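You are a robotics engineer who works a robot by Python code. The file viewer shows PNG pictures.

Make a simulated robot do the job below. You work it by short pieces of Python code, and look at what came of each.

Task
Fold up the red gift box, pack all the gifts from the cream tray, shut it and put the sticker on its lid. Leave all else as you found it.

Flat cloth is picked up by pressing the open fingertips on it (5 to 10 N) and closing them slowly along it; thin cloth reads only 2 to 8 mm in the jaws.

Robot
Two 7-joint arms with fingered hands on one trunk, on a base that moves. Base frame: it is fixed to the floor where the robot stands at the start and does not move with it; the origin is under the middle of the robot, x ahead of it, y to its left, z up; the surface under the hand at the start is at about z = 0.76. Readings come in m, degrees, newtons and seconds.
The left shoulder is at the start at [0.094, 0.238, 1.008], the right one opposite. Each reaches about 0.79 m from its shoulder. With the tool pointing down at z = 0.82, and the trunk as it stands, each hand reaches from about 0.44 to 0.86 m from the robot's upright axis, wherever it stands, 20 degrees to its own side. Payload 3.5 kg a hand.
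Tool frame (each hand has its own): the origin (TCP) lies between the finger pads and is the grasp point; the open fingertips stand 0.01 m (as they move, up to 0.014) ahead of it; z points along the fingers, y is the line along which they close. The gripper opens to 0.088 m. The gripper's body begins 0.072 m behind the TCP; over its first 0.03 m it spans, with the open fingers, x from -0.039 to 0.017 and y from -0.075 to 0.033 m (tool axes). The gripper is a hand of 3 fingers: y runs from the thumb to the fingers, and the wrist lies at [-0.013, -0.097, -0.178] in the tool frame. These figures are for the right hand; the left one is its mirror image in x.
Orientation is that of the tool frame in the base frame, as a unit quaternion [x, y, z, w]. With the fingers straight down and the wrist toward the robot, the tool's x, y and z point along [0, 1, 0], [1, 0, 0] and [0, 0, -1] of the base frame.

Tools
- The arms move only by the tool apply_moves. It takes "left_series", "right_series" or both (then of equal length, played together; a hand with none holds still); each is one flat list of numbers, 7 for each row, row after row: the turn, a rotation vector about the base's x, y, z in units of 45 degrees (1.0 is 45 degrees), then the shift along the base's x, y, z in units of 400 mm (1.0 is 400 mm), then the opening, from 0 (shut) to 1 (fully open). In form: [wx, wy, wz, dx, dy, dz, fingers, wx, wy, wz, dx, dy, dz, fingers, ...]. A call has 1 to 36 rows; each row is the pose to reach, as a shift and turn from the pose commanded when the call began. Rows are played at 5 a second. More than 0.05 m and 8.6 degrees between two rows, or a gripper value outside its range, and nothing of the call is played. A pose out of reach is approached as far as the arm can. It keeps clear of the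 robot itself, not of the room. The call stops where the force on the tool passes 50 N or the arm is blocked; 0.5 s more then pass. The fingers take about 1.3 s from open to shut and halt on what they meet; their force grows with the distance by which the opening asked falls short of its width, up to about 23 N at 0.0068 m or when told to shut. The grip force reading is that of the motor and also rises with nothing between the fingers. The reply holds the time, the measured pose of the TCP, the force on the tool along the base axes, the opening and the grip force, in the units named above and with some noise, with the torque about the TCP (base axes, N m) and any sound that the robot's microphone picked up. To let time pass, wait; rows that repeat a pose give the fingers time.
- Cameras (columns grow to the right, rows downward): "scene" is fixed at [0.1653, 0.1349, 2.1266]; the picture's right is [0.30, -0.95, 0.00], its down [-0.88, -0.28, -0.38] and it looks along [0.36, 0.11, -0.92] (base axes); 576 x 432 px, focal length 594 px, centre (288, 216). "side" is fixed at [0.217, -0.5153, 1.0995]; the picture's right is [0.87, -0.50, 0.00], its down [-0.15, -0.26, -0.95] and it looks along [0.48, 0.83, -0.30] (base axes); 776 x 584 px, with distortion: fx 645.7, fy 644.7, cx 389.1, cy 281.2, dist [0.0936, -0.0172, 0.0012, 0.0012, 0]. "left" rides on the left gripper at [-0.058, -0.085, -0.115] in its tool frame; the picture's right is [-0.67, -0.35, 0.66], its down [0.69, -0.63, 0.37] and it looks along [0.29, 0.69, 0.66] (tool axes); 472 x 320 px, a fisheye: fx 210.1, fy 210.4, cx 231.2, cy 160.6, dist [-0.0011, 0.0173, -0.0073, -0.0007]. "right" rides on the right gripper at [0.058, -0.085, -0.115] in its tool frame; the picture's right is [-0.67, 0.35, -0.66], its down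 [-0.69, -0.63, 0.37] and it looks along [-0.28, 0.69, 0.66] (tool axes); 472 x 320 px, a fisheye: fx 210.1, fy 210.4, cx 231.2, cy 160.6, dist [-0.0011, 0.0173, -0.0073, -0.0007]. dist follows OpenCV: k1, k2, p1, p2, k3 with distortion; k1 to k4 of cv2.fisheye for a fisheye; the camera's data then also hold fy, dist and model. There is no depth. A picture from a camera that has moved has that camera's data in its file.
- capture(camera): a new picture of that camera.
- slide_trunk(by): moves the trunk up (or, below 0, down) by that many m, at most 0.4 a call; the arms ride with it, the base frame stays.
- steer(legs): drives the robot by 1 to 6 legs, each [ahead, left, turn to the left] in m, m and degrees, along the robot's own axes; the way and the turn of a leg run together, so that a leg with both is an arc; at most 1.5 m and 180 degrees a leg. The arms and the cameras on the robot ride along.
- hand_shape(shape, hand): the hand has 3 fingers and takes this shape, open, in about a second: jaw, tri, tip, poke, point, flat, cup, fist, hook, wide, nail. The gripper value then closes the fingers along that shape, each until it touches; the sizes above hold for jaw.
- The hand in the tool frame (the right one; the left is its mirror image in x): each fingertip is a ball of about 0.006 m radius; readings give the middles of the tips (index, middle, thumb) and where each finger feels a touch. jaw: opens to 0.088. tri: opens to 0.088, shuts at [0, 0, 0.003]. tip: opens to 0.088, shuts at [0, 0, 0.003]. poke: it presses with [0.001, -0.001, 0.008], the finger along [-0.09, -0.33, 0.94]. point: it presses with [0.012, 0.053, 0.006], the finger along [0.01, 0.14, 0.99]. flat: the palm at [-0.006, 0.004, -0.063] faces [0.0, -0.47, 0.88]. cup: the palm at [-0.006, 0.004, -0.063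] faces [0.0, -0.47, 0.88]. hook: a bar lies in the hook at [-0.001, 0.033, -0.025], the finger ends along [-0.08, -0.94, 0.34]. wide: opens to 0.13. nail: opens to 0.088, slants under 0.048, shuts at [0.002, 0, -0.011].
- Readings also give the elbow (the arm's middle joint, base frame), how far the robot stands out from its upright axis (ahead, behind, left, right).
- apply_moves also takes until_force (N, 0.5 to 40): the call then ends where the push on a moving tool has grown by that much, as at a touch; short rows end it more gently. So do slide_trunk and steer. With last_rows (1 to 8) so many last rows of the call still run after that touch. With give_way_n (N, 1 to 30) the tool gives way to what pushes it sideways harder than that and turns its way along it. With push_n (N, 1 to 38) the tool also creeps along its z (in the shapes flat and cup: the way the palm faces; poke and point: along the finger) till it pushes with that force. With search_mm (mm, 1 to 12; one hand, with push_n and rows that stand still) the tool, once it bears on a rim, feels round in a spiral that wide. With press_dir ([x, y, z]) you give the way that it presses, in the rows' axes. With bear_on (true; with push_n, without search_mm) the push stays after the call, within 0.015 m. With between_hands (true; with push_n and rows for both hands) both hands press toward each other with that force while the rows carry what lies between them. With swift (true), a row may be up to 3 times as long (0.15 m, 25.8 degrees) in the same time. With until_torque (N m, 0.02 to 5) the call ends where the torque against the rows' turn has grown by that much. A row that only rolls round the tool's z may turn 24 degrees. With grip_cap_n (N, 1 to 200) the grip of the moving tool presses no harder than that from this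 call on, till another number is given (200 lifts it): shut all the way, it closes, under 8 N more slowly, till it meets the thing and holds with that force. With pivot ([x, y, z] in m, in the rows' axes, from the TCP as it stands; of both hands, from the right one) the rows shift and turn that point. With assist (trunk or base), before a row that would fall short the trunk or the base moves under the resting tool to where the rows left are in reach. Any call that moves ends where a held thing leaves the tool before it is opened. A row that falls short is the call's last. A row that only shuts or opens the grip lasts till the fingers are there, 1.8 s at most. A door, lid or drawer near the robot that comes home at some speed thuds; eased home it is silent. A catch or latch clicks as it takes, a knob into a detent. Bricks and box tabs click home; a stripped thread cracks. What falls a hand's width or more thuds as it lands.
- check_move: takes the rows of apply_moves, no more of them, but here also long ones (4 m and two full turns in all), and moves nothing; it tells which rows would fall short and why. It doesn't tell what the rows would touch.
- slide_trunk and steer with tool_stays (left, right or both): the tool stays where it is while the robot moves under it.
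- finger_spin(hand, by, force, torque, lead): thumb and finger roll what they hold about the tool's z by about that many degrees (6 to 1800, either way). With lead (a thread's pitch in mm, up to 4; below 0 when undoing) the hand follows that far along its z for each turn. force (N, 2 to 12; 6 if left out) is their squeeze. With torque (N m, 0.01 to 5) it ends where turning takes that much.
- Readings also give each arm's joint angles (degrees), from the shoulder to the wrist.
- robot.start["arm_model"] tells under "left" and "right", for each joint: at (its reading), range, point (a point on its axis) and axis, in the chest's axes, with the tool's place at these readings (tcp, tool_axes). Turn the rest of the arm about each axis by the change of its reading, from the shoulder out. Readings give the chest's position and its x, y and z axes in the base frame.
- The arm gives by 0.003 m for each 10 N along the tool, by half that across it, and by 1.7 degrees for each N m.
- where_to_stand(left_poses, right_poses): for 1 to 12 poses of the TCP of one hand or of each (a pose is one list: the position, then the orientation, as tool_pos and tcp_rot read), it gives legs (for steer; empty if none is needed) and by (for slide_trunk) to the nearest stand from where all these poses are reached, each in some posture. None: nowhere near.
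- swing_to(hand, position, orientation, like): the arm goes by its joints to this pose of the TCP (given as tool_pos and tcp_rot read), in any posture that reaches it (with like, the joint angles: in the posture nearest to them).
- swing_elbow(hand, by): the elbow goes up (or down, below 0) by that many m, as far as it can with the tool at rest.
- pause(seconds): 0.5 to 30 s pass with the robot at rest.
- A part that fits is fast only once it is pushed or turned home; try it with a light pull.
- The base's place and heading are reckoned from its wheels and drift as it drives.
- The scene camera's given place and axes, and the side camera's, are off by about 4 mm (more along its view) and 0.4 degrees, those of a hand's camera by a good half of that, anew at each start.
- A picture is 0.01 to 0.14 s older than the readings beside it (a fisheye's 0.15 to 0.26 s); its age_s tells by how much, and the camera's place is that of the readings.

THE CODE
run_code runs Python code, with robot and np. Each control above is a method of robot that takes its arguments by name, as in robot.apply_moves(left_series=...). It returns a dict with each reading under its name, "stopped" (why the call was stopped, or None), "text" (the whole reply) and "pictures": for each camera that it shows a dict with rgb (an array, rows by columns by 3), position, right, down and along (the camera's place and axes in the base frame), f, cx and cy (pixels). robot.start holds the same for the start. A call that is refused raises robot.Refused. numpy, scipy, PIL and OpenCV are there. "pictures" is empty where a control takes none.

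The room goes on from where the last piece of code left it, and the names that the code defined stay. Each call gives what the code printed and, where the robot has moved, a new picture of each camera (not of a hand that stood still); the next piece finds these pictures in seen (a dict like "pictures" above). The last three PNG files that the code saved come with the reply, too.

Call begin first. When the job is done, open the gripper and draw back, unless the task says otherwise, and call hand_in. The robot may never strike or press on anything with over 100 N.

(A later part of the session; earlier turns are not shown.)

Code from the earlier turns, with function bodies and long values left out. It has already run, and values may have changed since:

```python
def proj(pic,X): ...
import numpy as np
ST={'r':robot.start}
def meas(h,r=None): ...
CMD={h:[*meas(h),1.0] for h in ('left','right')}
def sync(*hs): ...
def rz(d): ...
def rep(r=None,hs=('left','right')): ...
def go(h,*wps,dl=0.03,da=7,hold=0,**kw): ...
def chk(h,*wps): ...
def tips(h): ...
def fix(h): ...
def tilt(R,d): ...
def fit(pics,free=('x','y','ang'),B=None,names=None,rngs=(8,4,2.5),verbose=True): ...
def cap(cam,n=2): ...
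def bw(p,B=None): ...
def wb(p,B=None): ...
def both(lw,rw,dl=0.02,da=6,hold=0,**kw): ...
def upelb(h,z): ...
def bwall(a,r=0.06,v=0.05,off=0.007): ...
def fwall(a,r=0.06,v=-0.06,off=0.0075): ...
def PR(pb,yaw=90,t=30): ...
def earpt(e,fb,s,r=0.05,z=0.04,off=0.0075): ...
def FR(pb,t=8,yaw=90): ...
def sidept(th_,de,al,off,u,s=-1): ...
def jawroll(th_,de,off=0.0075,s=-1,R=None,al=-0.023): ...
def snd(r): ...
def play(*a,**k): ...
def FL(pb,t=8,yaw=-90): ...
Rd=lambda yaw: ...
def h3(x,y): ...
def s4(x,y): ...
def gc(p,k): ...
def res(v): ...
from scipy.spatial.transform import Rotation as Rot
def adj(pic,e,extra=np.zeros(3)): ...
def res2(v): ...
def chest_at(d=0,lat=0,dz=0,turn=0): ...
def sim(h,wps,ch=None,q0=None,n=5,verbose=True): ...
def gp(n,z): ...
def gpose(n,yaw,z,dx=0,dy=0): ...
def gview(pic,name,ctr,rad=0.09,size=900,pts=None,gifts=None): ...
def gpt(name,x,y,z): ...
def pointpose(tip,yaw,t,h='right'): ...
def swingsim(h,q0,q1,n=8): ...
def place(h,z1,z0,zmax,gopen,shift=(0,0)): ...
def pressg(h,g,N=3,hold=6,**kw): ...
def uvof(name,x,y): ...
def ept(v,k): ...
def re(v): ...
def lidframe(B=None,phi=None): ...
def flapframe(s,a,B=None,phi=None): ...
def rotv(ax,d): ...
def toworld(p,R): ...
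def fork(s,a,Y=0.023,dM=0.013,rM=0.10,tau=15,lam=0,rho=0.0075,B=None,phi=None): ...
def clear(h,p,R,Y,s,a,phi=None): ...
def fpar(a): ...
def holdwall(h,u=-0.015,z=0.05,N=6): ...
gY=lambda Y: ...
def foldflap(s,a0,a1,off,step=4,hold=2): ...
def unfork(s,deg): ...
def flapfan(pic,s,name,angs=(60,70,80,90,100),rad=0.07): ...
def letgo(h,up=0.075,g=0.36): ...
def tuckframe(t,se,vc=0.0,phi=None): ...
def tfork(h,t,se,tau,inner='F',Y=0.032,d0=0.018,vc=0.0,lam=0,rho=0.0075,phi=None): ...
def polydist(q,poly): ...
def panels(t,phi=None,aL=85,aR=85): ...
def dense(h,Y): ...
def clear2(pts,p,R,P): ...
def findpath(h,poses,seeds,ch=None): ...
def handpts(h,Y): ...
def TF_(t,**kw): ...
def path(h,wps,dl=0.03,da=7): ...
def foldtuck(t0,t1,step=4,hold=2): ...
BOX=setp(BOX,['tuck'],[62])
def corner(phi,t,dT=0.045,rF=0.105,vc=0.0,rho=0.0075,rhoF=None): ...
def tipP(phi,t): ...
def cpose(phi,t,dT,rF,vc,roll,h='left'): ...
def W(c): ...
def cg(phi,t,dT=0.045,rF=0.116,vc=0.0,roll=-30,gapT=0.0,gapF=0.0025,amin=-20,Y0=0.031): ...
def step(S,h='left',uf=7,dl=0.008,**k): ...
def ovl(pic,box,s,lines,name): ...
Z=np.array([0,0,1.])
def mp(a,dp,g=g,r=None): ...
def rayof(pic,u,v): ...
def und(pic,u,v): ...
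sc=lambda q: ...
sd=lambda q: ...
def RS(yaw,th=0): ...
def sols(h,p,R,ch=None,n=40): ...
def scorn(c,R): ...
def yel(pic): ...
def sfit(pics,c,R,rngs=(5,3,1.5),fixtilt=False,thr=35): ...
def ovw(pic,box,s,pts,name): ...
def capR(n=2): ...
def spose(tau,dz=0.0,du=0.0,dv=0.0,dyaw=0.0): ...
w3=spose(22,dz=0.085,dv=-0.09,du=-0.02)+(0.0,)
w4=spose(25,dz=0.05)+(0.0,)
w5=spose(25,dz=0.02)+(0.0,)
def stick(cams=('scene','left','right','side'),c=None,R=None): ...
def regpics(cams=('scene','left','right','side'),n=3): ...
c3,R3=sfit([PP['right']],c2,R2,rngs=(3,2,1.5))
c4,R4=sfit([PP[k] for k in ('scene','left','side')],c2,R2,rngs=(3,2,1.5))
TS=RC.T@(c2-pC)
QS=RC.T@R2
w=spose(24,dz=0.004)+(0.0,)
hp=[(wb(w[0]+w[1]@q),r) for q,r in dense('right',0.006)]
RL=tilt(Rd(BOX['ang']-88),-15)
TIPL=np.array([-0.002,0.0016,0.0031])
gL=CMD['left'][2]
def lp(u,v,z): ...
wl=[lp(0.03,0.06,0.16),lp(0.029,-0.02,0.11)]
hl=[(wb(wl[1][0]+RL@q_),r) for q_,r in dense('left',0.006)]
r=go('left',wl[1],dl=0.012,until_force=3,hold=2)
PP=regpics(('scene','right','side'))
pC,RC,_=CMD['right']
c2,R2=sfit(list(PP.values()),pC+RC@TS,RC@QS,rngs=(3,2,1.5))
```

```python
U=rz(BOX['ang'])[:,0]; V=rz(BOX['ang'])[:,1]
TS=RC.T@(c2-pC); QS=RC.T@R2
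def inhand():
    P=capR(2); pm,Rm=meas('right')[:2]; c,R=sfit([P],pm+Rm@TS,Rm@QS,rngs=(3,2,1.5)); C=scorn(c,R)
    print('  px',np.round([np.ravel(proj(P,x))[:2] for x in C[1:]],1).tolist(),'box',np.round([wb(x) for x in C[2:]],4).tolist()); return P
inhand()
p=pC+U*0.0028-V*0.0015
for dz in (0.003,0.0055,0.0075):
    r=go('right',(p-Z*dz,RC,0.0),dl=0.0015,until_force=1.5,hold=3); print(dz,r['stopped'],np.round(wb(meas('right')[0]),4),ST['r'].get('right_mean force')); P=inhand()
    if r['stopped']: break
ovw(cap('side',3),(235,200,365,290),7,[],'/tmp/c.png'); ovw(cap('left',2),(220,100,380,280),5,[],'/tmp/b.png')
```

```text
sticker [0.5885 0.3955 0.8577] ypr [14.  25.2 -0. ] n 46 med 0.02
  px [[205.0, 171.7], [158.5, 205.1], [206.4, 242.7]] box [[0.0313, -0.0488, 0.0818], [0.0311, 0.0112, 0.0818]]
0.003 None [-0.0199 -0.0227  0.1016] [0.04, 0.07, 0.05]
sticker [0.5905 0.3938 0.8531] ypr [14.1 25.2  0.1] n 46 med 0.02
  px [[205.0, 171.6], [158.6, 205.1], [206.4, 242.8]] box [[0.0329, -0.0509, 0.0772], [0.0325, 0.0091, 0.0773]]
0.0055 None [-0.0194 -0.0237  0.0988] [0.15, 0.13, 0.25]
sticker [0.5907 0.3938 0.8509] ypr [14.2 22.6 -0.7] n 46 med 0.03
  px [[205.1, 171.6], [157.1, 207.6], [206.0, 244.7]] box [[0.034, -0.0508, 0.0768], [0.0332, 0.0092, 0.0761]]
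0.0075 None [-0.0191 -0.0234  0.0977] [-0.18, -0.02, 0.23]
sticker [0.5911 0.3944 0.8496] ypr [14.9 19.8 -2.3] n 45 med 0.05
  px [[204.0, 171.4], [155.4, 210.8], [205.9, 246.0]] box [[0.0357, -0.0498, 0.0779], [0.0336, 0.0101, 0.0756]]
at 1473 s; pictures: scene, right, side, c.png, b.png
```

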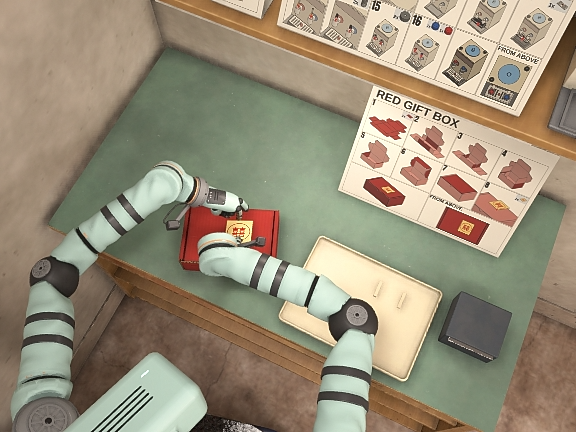

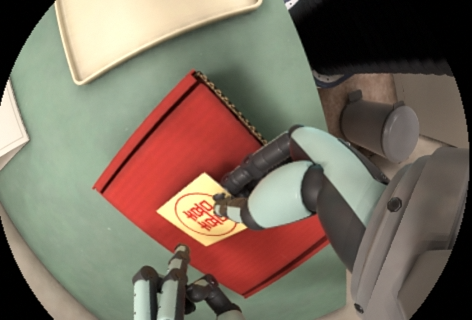

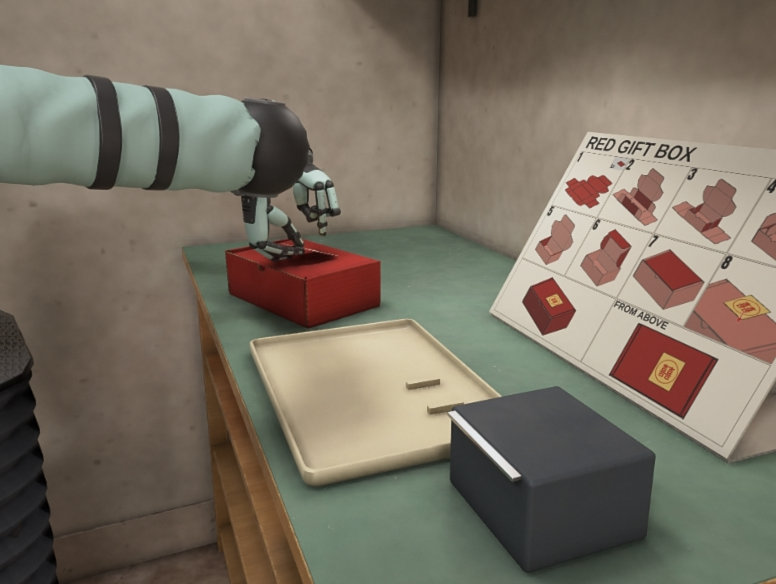

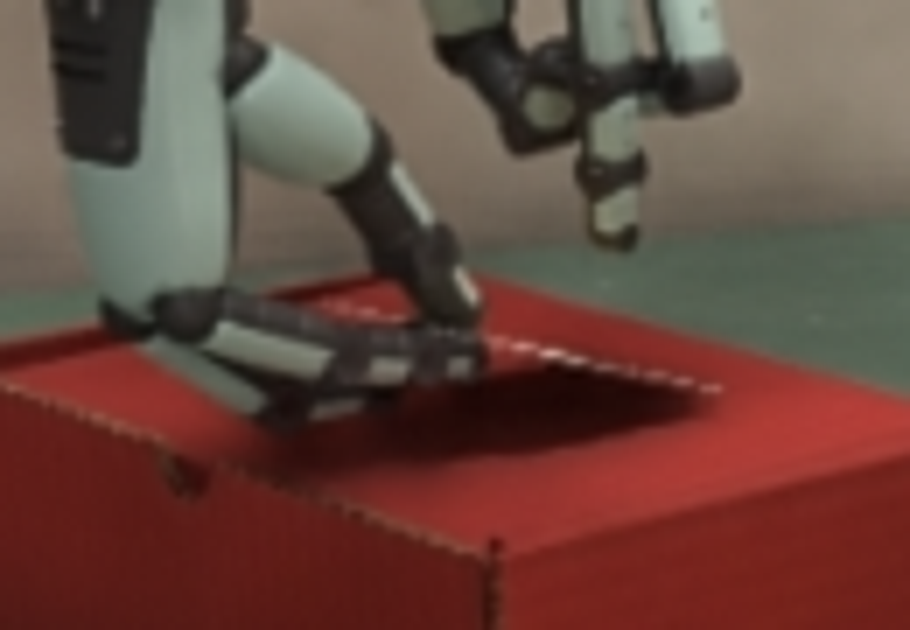

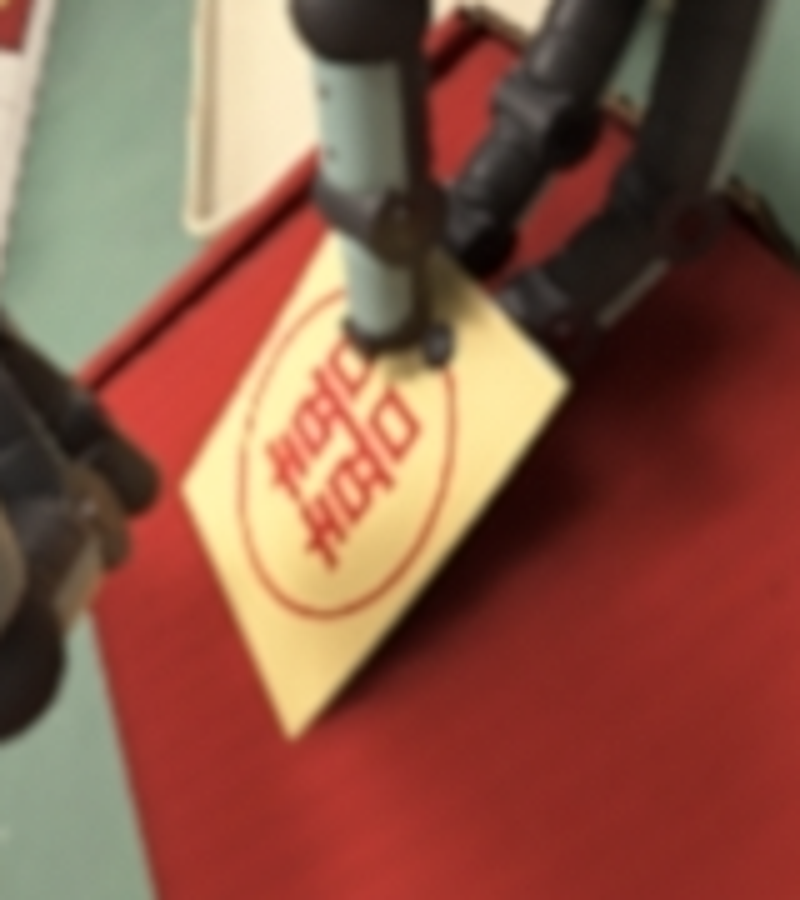

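```python
r=go('left',lp(0.0265,-0.02,0.096),dl=0.006,until_force=2,hold=1); fix('left'); print(np.round(wb(tips('left')[0]),4))
r=go('left',lp(0.0265,-0.02,0.080),dl=0.001,until_force=1.5,hold=1); print(r['stopped']); rep(hs=['left','right']); print(np.round(wb(tips('left')[0]),4))
P=inhand()
ovw(cap('side',3),(235,200,365,290),7,[],'/tmp/c.png'); ovw(P,(120,140,280,300),6,[],'/tmp/b.png')
```

```text
[ 0.0254 -0.0189  0.0946]
stopped in row 12 (left hand): the force on the tool changed by as much as was asked; the commanded pose now lies on the row's line, as far along as the tool got
STOPPED: stopped in row 12 (left hand): the force on the tool changed by as much as was asked; the commanded pose now lies on the row's line, as far along as the tool got
L [0.6152, 0.4023, 0.8496] F [0.3, 0.4, -0.5] op 0.0004 g 0.0 elb [0.33, 0.67, 0.99] q [76, 41, -51, 70, 126, -66, -33]
R [0.5714, 0.3868, 0.8587] F [-0.4, -0.3, 0.4] op 0.0 g 11.8 elb [0.42, 0.09, 1.04] q [94, 24, -71, 86, 96, -103, -74]
  | right_touch: [[0.0069, 0.0001, 0.0032], [-0.0095, 0.001, 0.0015], [0.0002, 0.0, 0.0029]]
  | left joints allow a turn about the tool's z of: [40.0, -50.0]
  | stopped in row 12 (left hand): the force on the tool changed by as much as was asked; the commanded pose now lies on the row's line, as far along as the tool got
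[ 0.0251 -0.0202  0.0861]
sticker [0.5915 0.394  0.849 ] ypr [15.3 20.5 -0.5] n 41 med 0.04
  px [[202.9, 170.4], [155.6, 209.4], [205.3, 245.8]] box [[0.0357, -0.0502, 0.0759], [0.0339, 0.0097, 0.0755]]
at 1477 s; pictures: scene, left, side, c.png, b.png
```

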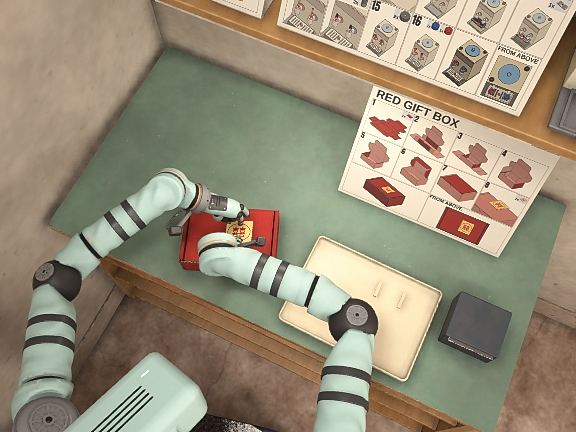

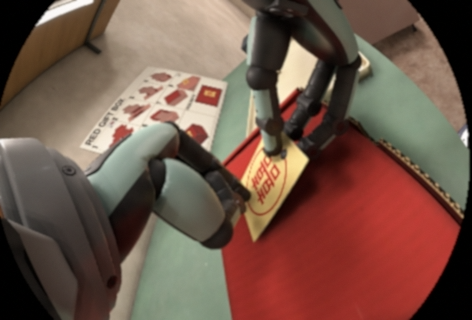

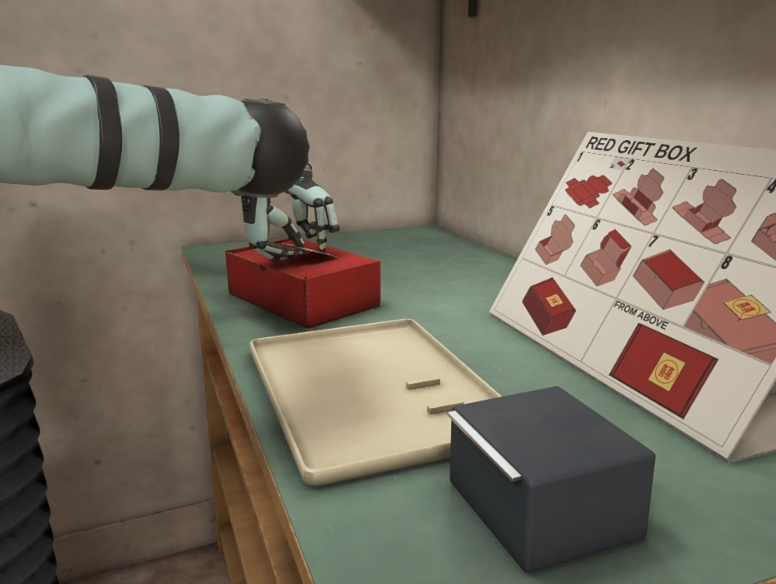

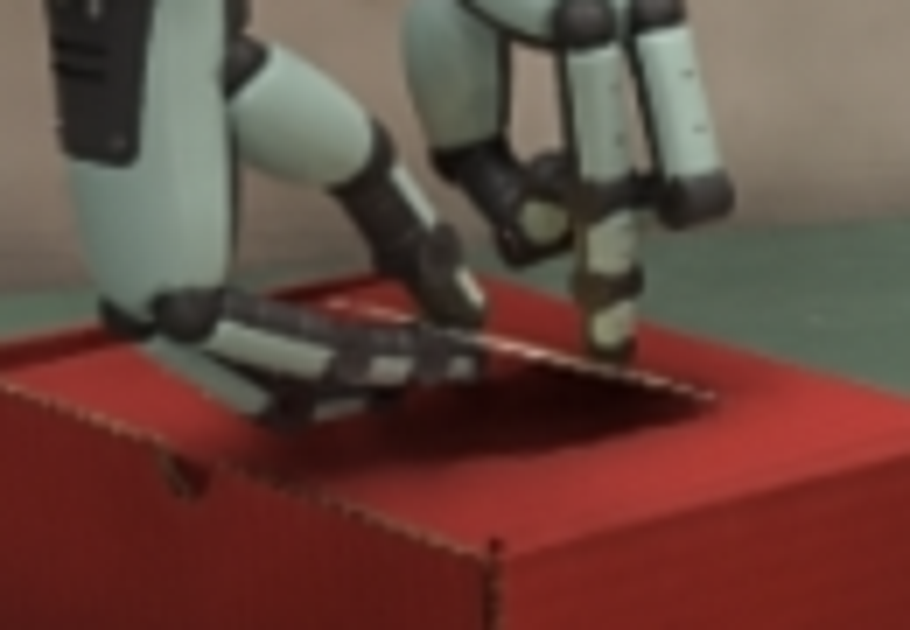

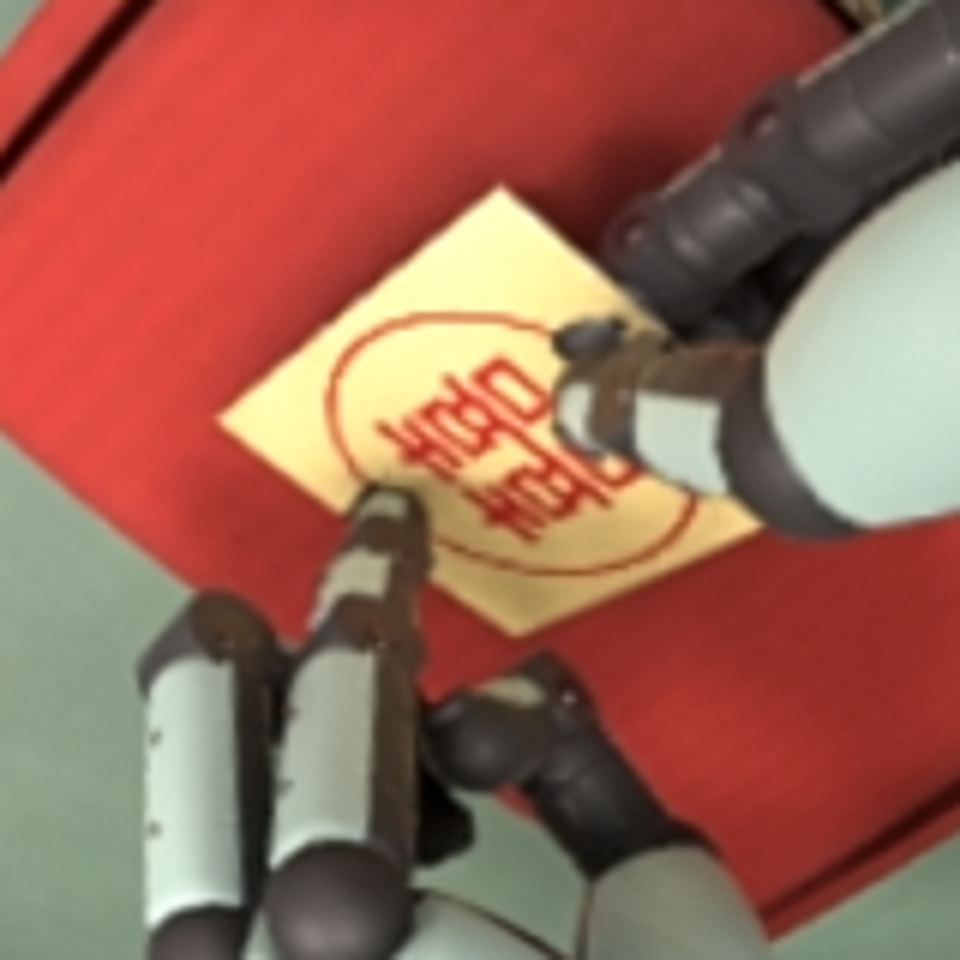

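```python
sync('left'); pl,Rl,_=CMD['left']
r=go('left',(pl,Rl,gL),hold=6,push_n=2.5,bear_on=True); rep(hs=['left']); print(np.round(wb(tips('left')[0]),4))
P=inhand()
pr,Rr,_=CMD['right']
r=go('right',(pr+Z*0.003,Rr,0.09),hold=5); rep(hs=['left','right']); print(np.round(wb(tips('left')[0]),4),np.round([wb(t) for t in tips('right')],4))
P=inhand()
ovw(cap('side',3),(235,200,365,290),7,[],'/tmp/c.png'); ovw(P,(120,140,280,300),6,[],'/tmp/b.png')
```

```text
L [0.6154, 0.4037, 0.8472] F [1.6, 1.9, 3.8] op 0.0004 g 0.0 elb [0.33, 0.68, 0.99] q [76, 41, -51, 69, 126, -66, -34]
  | left_mean force: [0.75, -0.07, 2.26]
  | left_still pressing with: 2.5
  | left_touch: [[-0.0041, 0.0034, 0.0092], -, -]
  | right_mean force: [-0.07, 0.06, -0.28]
  | right_touch: [[0.0063, 0.0003, 0.0034], [-0.0086, 0.0012, 0.003], [0.0001, -0.0003, 0.0027]]
  | left joints allow a turn about the tool's z of: [40.0, -50.0]
[ 0.0254 -0.0187  0.0839]
sticker [0.5911 0.3939 0.849 ] ypr [15.2 21.  -0.1] n 40 med 0.03
  px [[203.1, 170.3], [155.9, 208.9], [205.4, 245.7]] box [[0.0351, -0.0502, 0.0755], [0.0335, 0.0098, 0.0754]]
L [0.6148, 0.4025, 0.8485] F [0.4, 0.6, 1.7] op 0.0004 g 0.0 elb [0.33, 0.67, 0.99] q [76, 41, -51, 69, 126, -66, -34]
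R [0.5687, 0.3877, 0.8615] F [-0.1, -0.2, -0.7] op 0.0078 g 0.1 elb [0.42, 0.09, 1.04] q [94, 25, -71, 87, 96, -103, -74]
  | left_mean force: [0.61, 0.77, 2.31]
  | left_still pressing with: 2.5
  | left_touch: [[-0.004, 0.0042, 0.009], -, -]
  | right_mean force: [-0.12, -0.04, -0.86]
  | right joints allow a turn about the tool's z of: [150.0, -190.0]
[ 0.0248 -0.02    0.0842] [[-0.0246 -0.028   0.091 ]
 [-0.0243 -0.013   0.0909]
 [-0.0149 -0.0224  0.1066]]
sticker [0.5868 0.3937 0.8551] ypr [  5.4  21.9 -11.1] n 33 med 0.23
  px [[216.9, 177.2], [154.4, 206.6], [202.5, 241.3]] box [[0.0275, -0.0544, 0.0864], [0.0318, 0.0045, 0.0757]]
at 1481 s; pictures: scene, right, side, c.png, b.png
```

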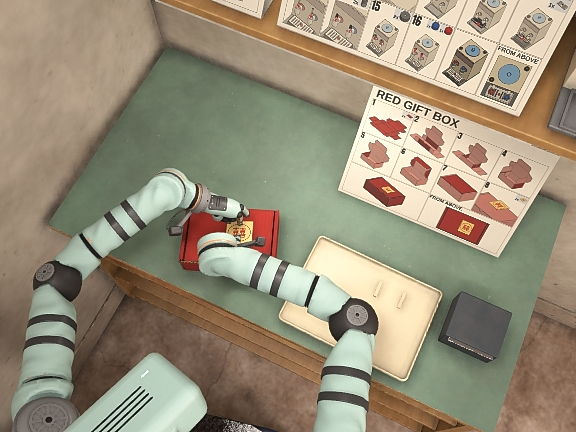

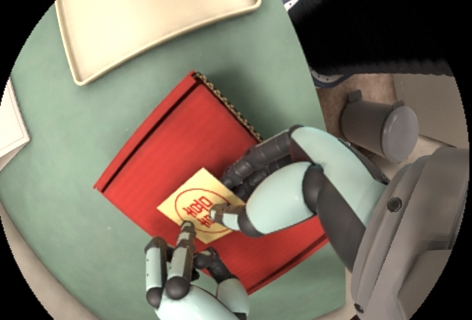

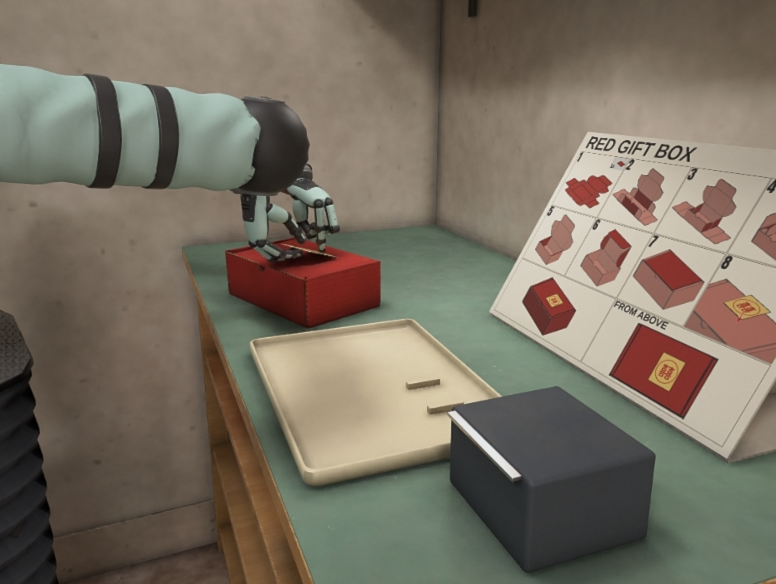

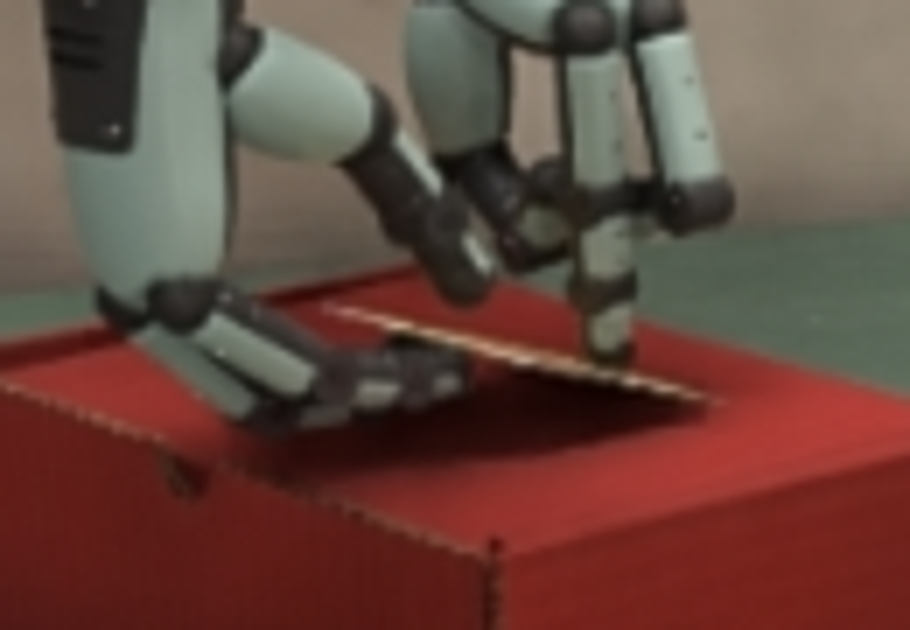

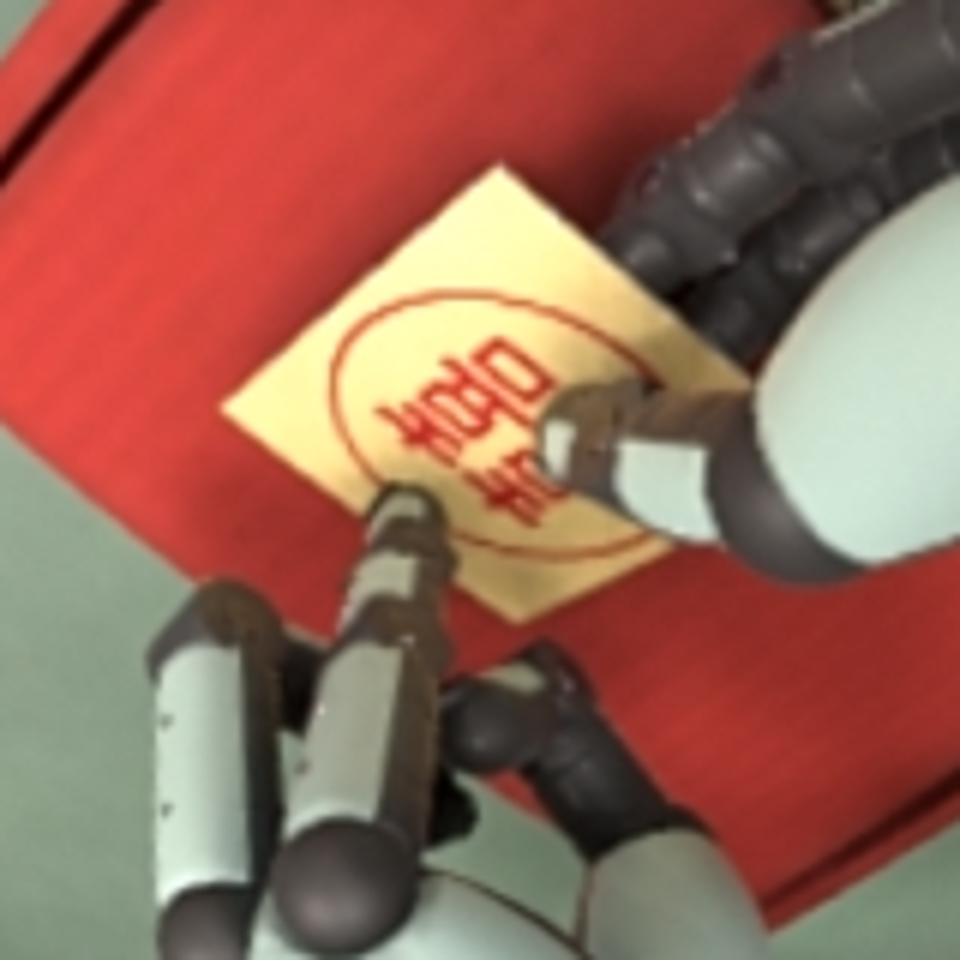

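```python
pr,Rr,gr=CMD['right']
r=go('right',(pr-U*0.012+Z*0.001,Rr,gr),dl=0.002,until_force=2.5,hold=2); print(r['stopped']); rep(hs=['left','right'])
ovw(capR(2),(100,120,280,300),5,[],'/tmp/a.png')
r=go('right',(pr-U*0.032+Z*0.003,Rr,gr),dl=0.002,until_force=2.5,hold=3); print(r['stopped']); rep(hs=['left','right']); print(np.round(wb(tips('left')[0]),4))
P=capR(2); ovw(cap('side',3),(235,200,365,290),7,[],'/tmp/c.png'); ovw(P,(100,120,280,300),5,[],'/tmp/b.png')
```

```text
None
L [0.615, 0.4032, 0.8471] F [0.4, 0.2, 1.9] op 0.0004 g 0.1 elb [0.33, 0.68, 0.99] q [76, 41, -51, 69, 126, -66, -34]
R [0.5586, 0.3842, 0.8616] F [-0.4, -0.2, -0.4] op 0.0077 g 0.0 elb [0.42, 0.09, 1.04] q [94, 26, -71, 90, 96, -104, -72]
  | left_mean force: [0.21, 0.19, 2.01]
  | left_still pressing with: 2.5
  | left_touch: [[-0.0043, 0.0026, 0.0086], -, -]
  | right_mean force: [-0.48, -0.15, -0.26]
  | right_touch: [-, [-0.0106, 0.0051, 0.0059], -]
  | right joints allow a turn about the tool's z of: [150.0, -190.0]
None
L [0.6159, 0.4033, 0.8427] F [0.9, -1.5, 3.8] op 0.0004 g 0.0 elb [0.33, 0.67, 0.99] q [76, 41, -51, 69, 126, -66, -34]
R [0.5406, 0.3795, 0.8649] F [0.2, -1.0, -0.2] op 0.0085 g 0.0 elb [0.42, 0.08, 1.05] q [95, 27, -72, 95, 98, -105, -67]
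  | left_mean force: [-0.22, 0.05, 2.76]
  | left_still pressing with: 2.5
  | left_touch: [[-0.0045, 0.0036, 0.0097], -, -]
  | right_mean force: [0.08, -0.01, 0.06]
  | right joints allow a turn about the tool's z of: [150.0, -190.0]
[ 0.0262 -0.0188  0.0787]
at 1487 s; pictures: scene, right, left, side, a.png, c.png, b.png
```

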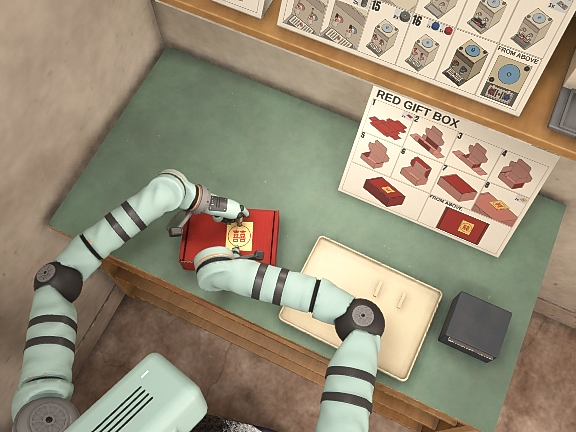

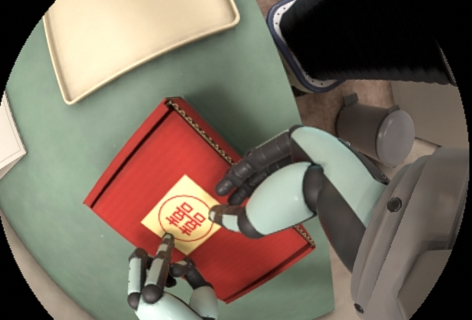

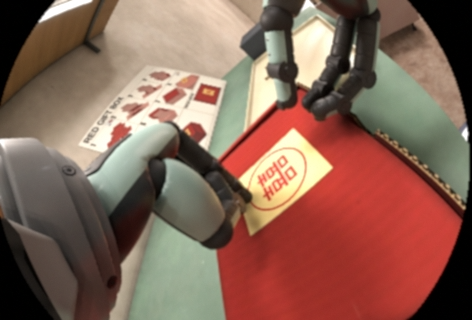

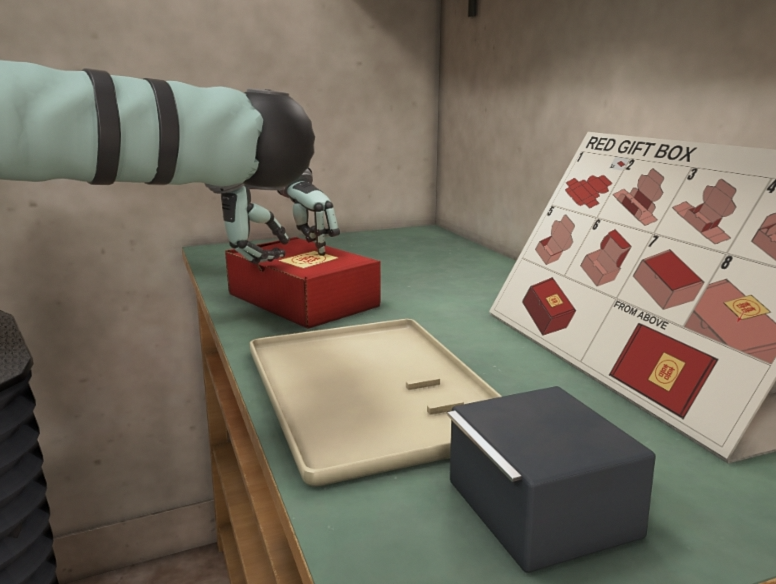

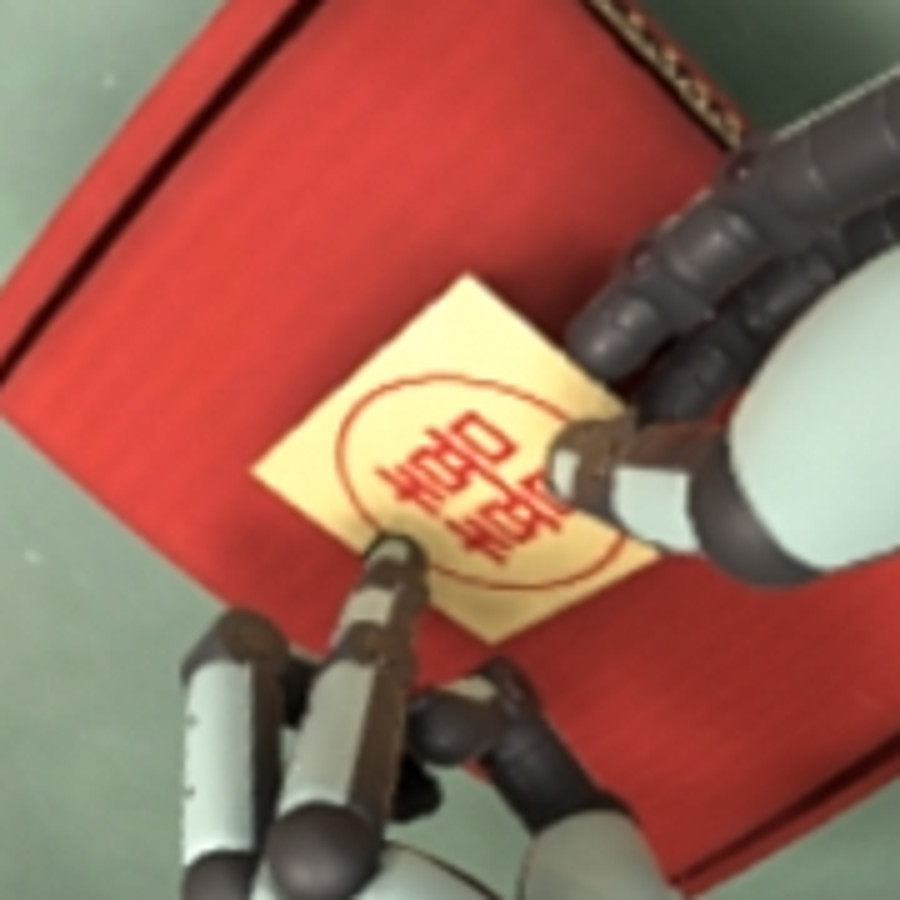

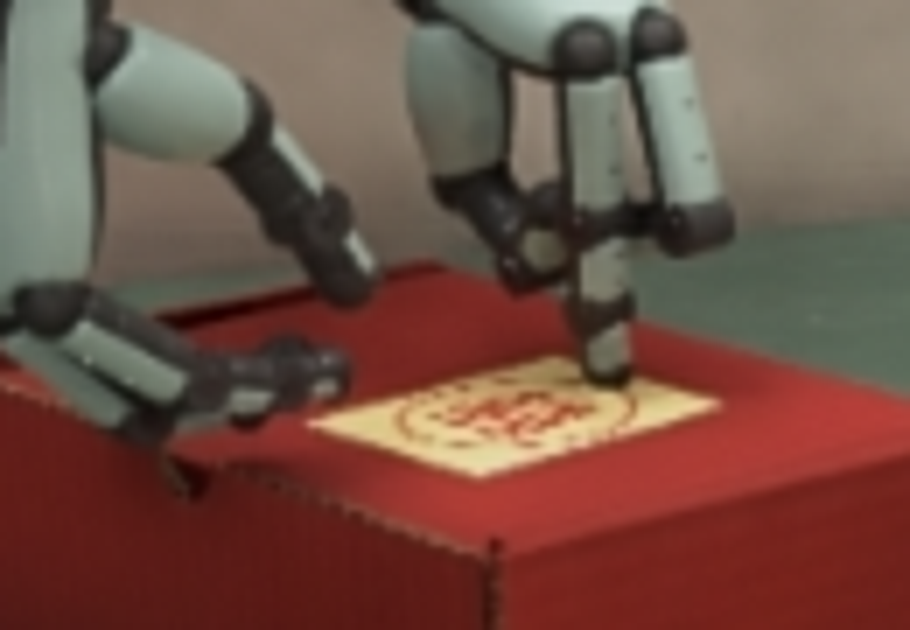

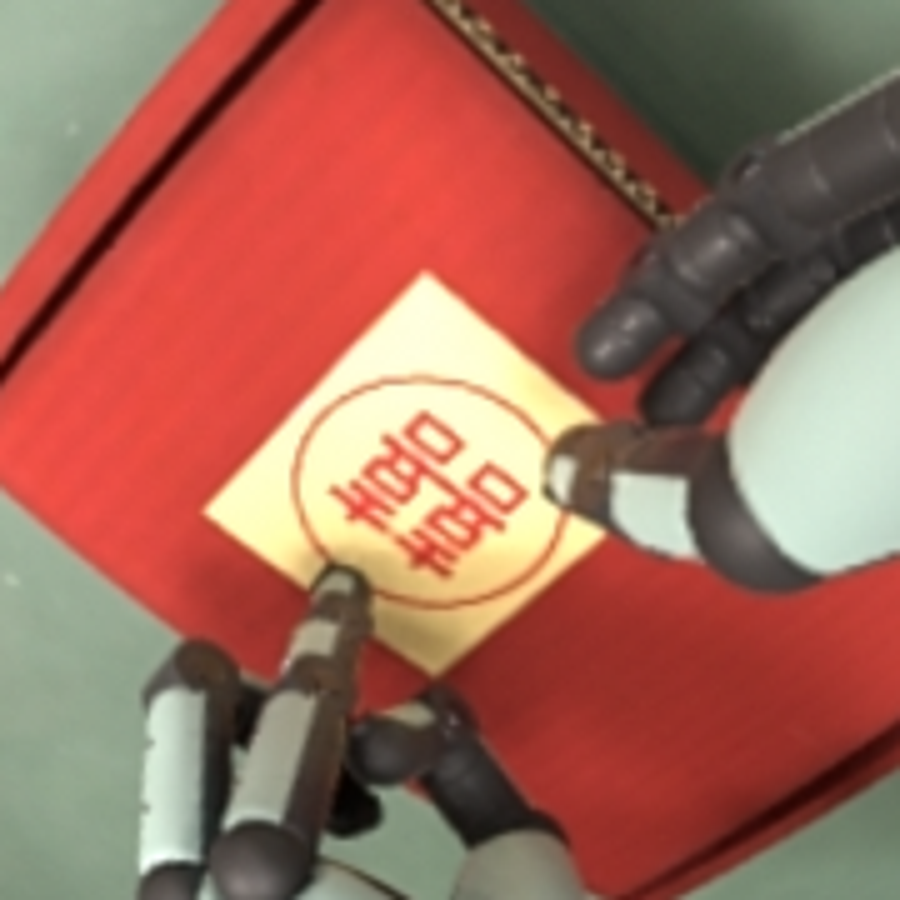

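```python
pr,Rr,gr=CMD['right']
go('right',(pr-U*0.004+Z*0.04,Rr,gr),dl=0.01); w=(pr+Z*0.10-V*0.13,Rr,0.5); print(chk('right',w)); go('right',w,dl=0.025,grip_cap_n=200)
sync('left'); go('left',lp(0.026,-0.019,0.10),dl=0.005); go('left',lp(0.02,0.06,0.15),dl=0.02,hold=2); rep(hs=['left','right'])
def lidstick():
    PP=regpics(); c,R=sfit(list(PP.values()),bw([0,-0.02,0.0725]),rz(BOX['ang'])@Rot.from_euler('Y',-1.8,degrees=True).as_matrix(),rngs=(4,2.5,1.5))
    print('centre',np.round(wb(c),4),'corners',np.round([wb(x) for x in scorn(c,R)],4).tolist()); return PP
PP=lidstick()
ovw(PP['scene'],(170,190,290,290),8,[],'/tmp/a.png'); ovw(PP['side'],(210,200,400,335),5,[],'/tmp/c.png')
```

```text
every row is in reach
right fingertips at the last pose, as now bent (base frame): [[0.568, 0.248, 0.954], [0.564, 0.261, 0.954], [0.576, 0.255, 0.972]]
L [0.5909, 0.4816, 0.9113] F [0.6, -0.2, -0.4] op 0.0004 g 0.1 elb [0.3, 0.73, 1.02] q [74, 55, -45, 78, 135, -75, -30]
R [0.5707, 0.2518, 0.9628] F [0.3, -0.1, -0.1] op 0.0431 g 0.1 elb [0.4, -0.03, 1.11] q [98, 52, -64, 107, 114, -110, -77]
  | left_mean force: [-0.5, 0.11, 0.04]
  | right_mean force: [-0.02, 0.07, -0.48]
  | left joints allow a turn about the tool's z of: [60.0, -180.0]
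scene fit {'x': 584.4, 'y': 418.7} n [187] med 0.23
left fit {'x': 584.2, 'y': 415.2} n [133] med 0.17
right fit {'x': 583.6, 'y': 414.0} n [116] med 0.48
side fit {'x': 585.8, 'y': 414.2} n [232] med 0.42
sticker [0.5904 0.3907 0.8338] ypr [15.9 -3.  -0.5] n 166 med 0.25
centre [ 0.0002 -0.0241  0.0728] corners [[-0.0358, 0.0046, 0.0707], [-0.0336, -0.0554, 0.0713], [0.0363, -0.0527, 0.0749], [0.034, 0.0072, 0.0743]]
at 1493 s; pictures: scene, right, left, side, a.png, c.png
```

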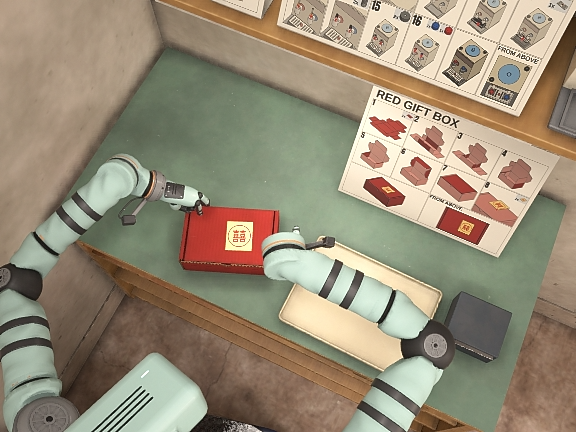

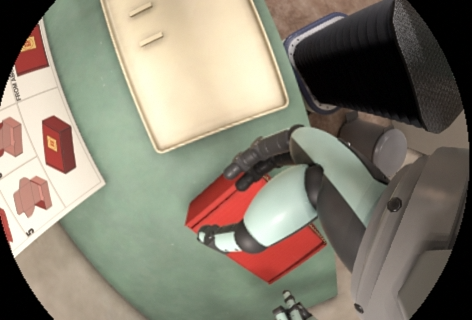

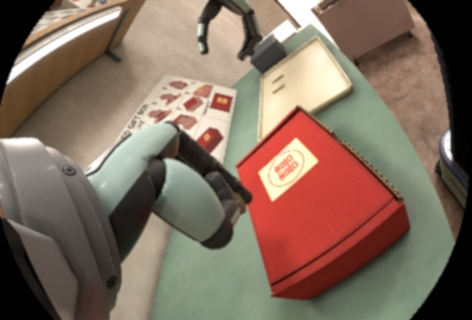

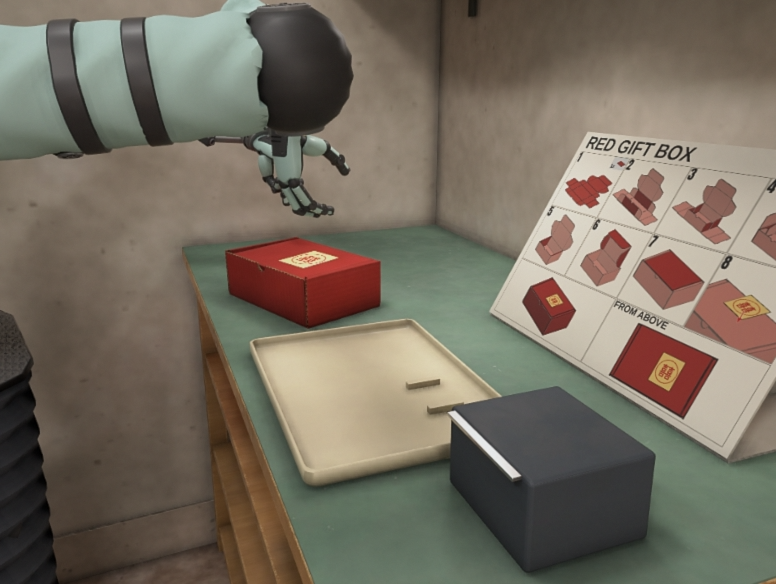

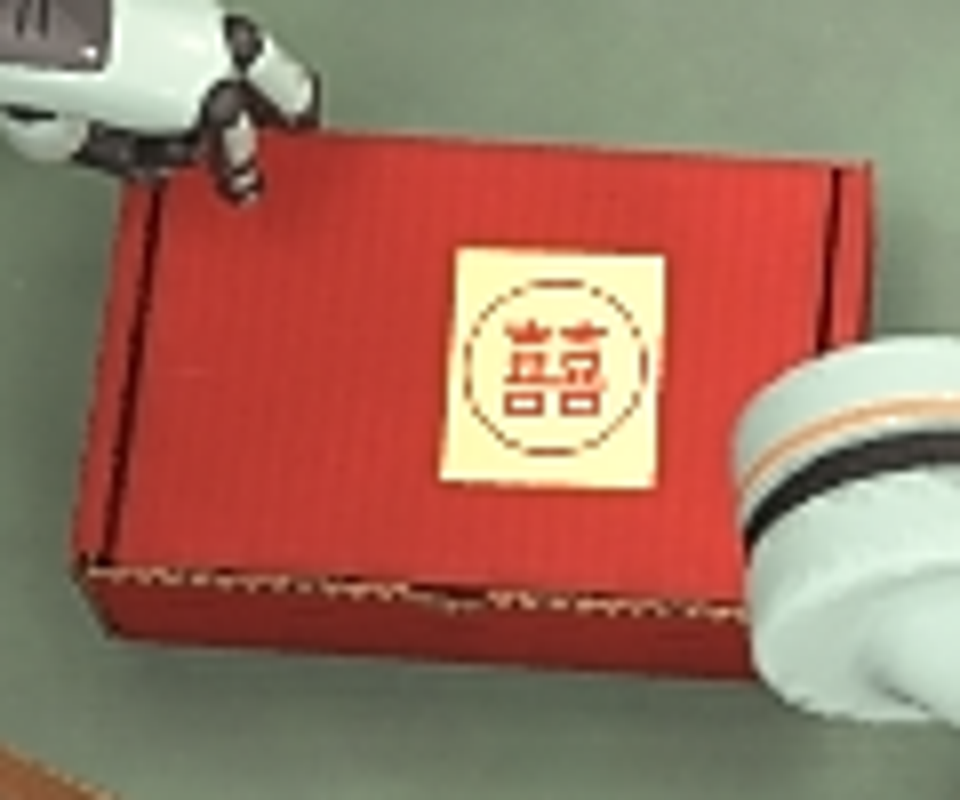

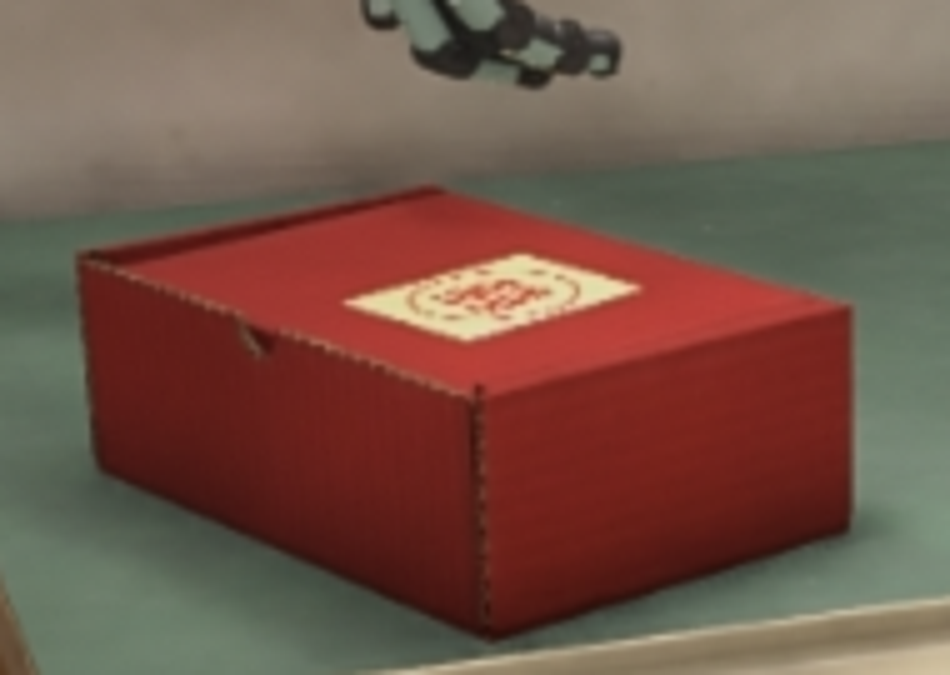

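```python
sync('right'); pr,Rr,gr=CMD['right']; w=(np.array([0.53,0.10,1.02]),RS(3,25),0.6); print(chk('right',w)); go('right',w,dl=0.03)
def dab(u,v,N=7,n=9):
    zl=0.0728+u*0.035
    go('left',lp(u,v,zl+0.017),dl=0.012,hold=1)
    r=go('left',lp(u,v,zl+0.003),dl=0.002,until_force=1.5)
    sync('left'); pl,Rl,_=CMD['left']
    r=go('left',(pl,Rl,gL),hold=n,push_n=N); snd=[l for l in r['text'].split('\n') if any(k in l.lower() for k in ('sound','click','heard','crack'))]
    print((u,v),r['stopped'],np.round(wb(tips('left')[0]),4),r.get('left_mean force'),r['left_wrist_force'],snd)
    sync('left'); go('left',(CMD['left'][0]+Z*0.012,Rl,gL),dl=0.006)
go('left',lp(0.0,-0.023,0.11),dl=0.02)
dab(0.0,-0.023,8,12)
ovw(cap('side',3),(235,200,365,290),7,[],'/tmp/c.png')
```

```text
every row is in reach
right fingertips at the last pose, as now bent (base frame): [[0.52, 0.096, 0.995], [0.519, 0.111, 0.995], [0.542, 0.102, 1.046]]
(0.0, -0.023) None [-0.0018 -0.0221  0.0777] [0.32, 0.3, 7.9] [-0.3, 1.1, 7.6] []
at 1504 s; pictures: scene, right, left, side, c.png
```

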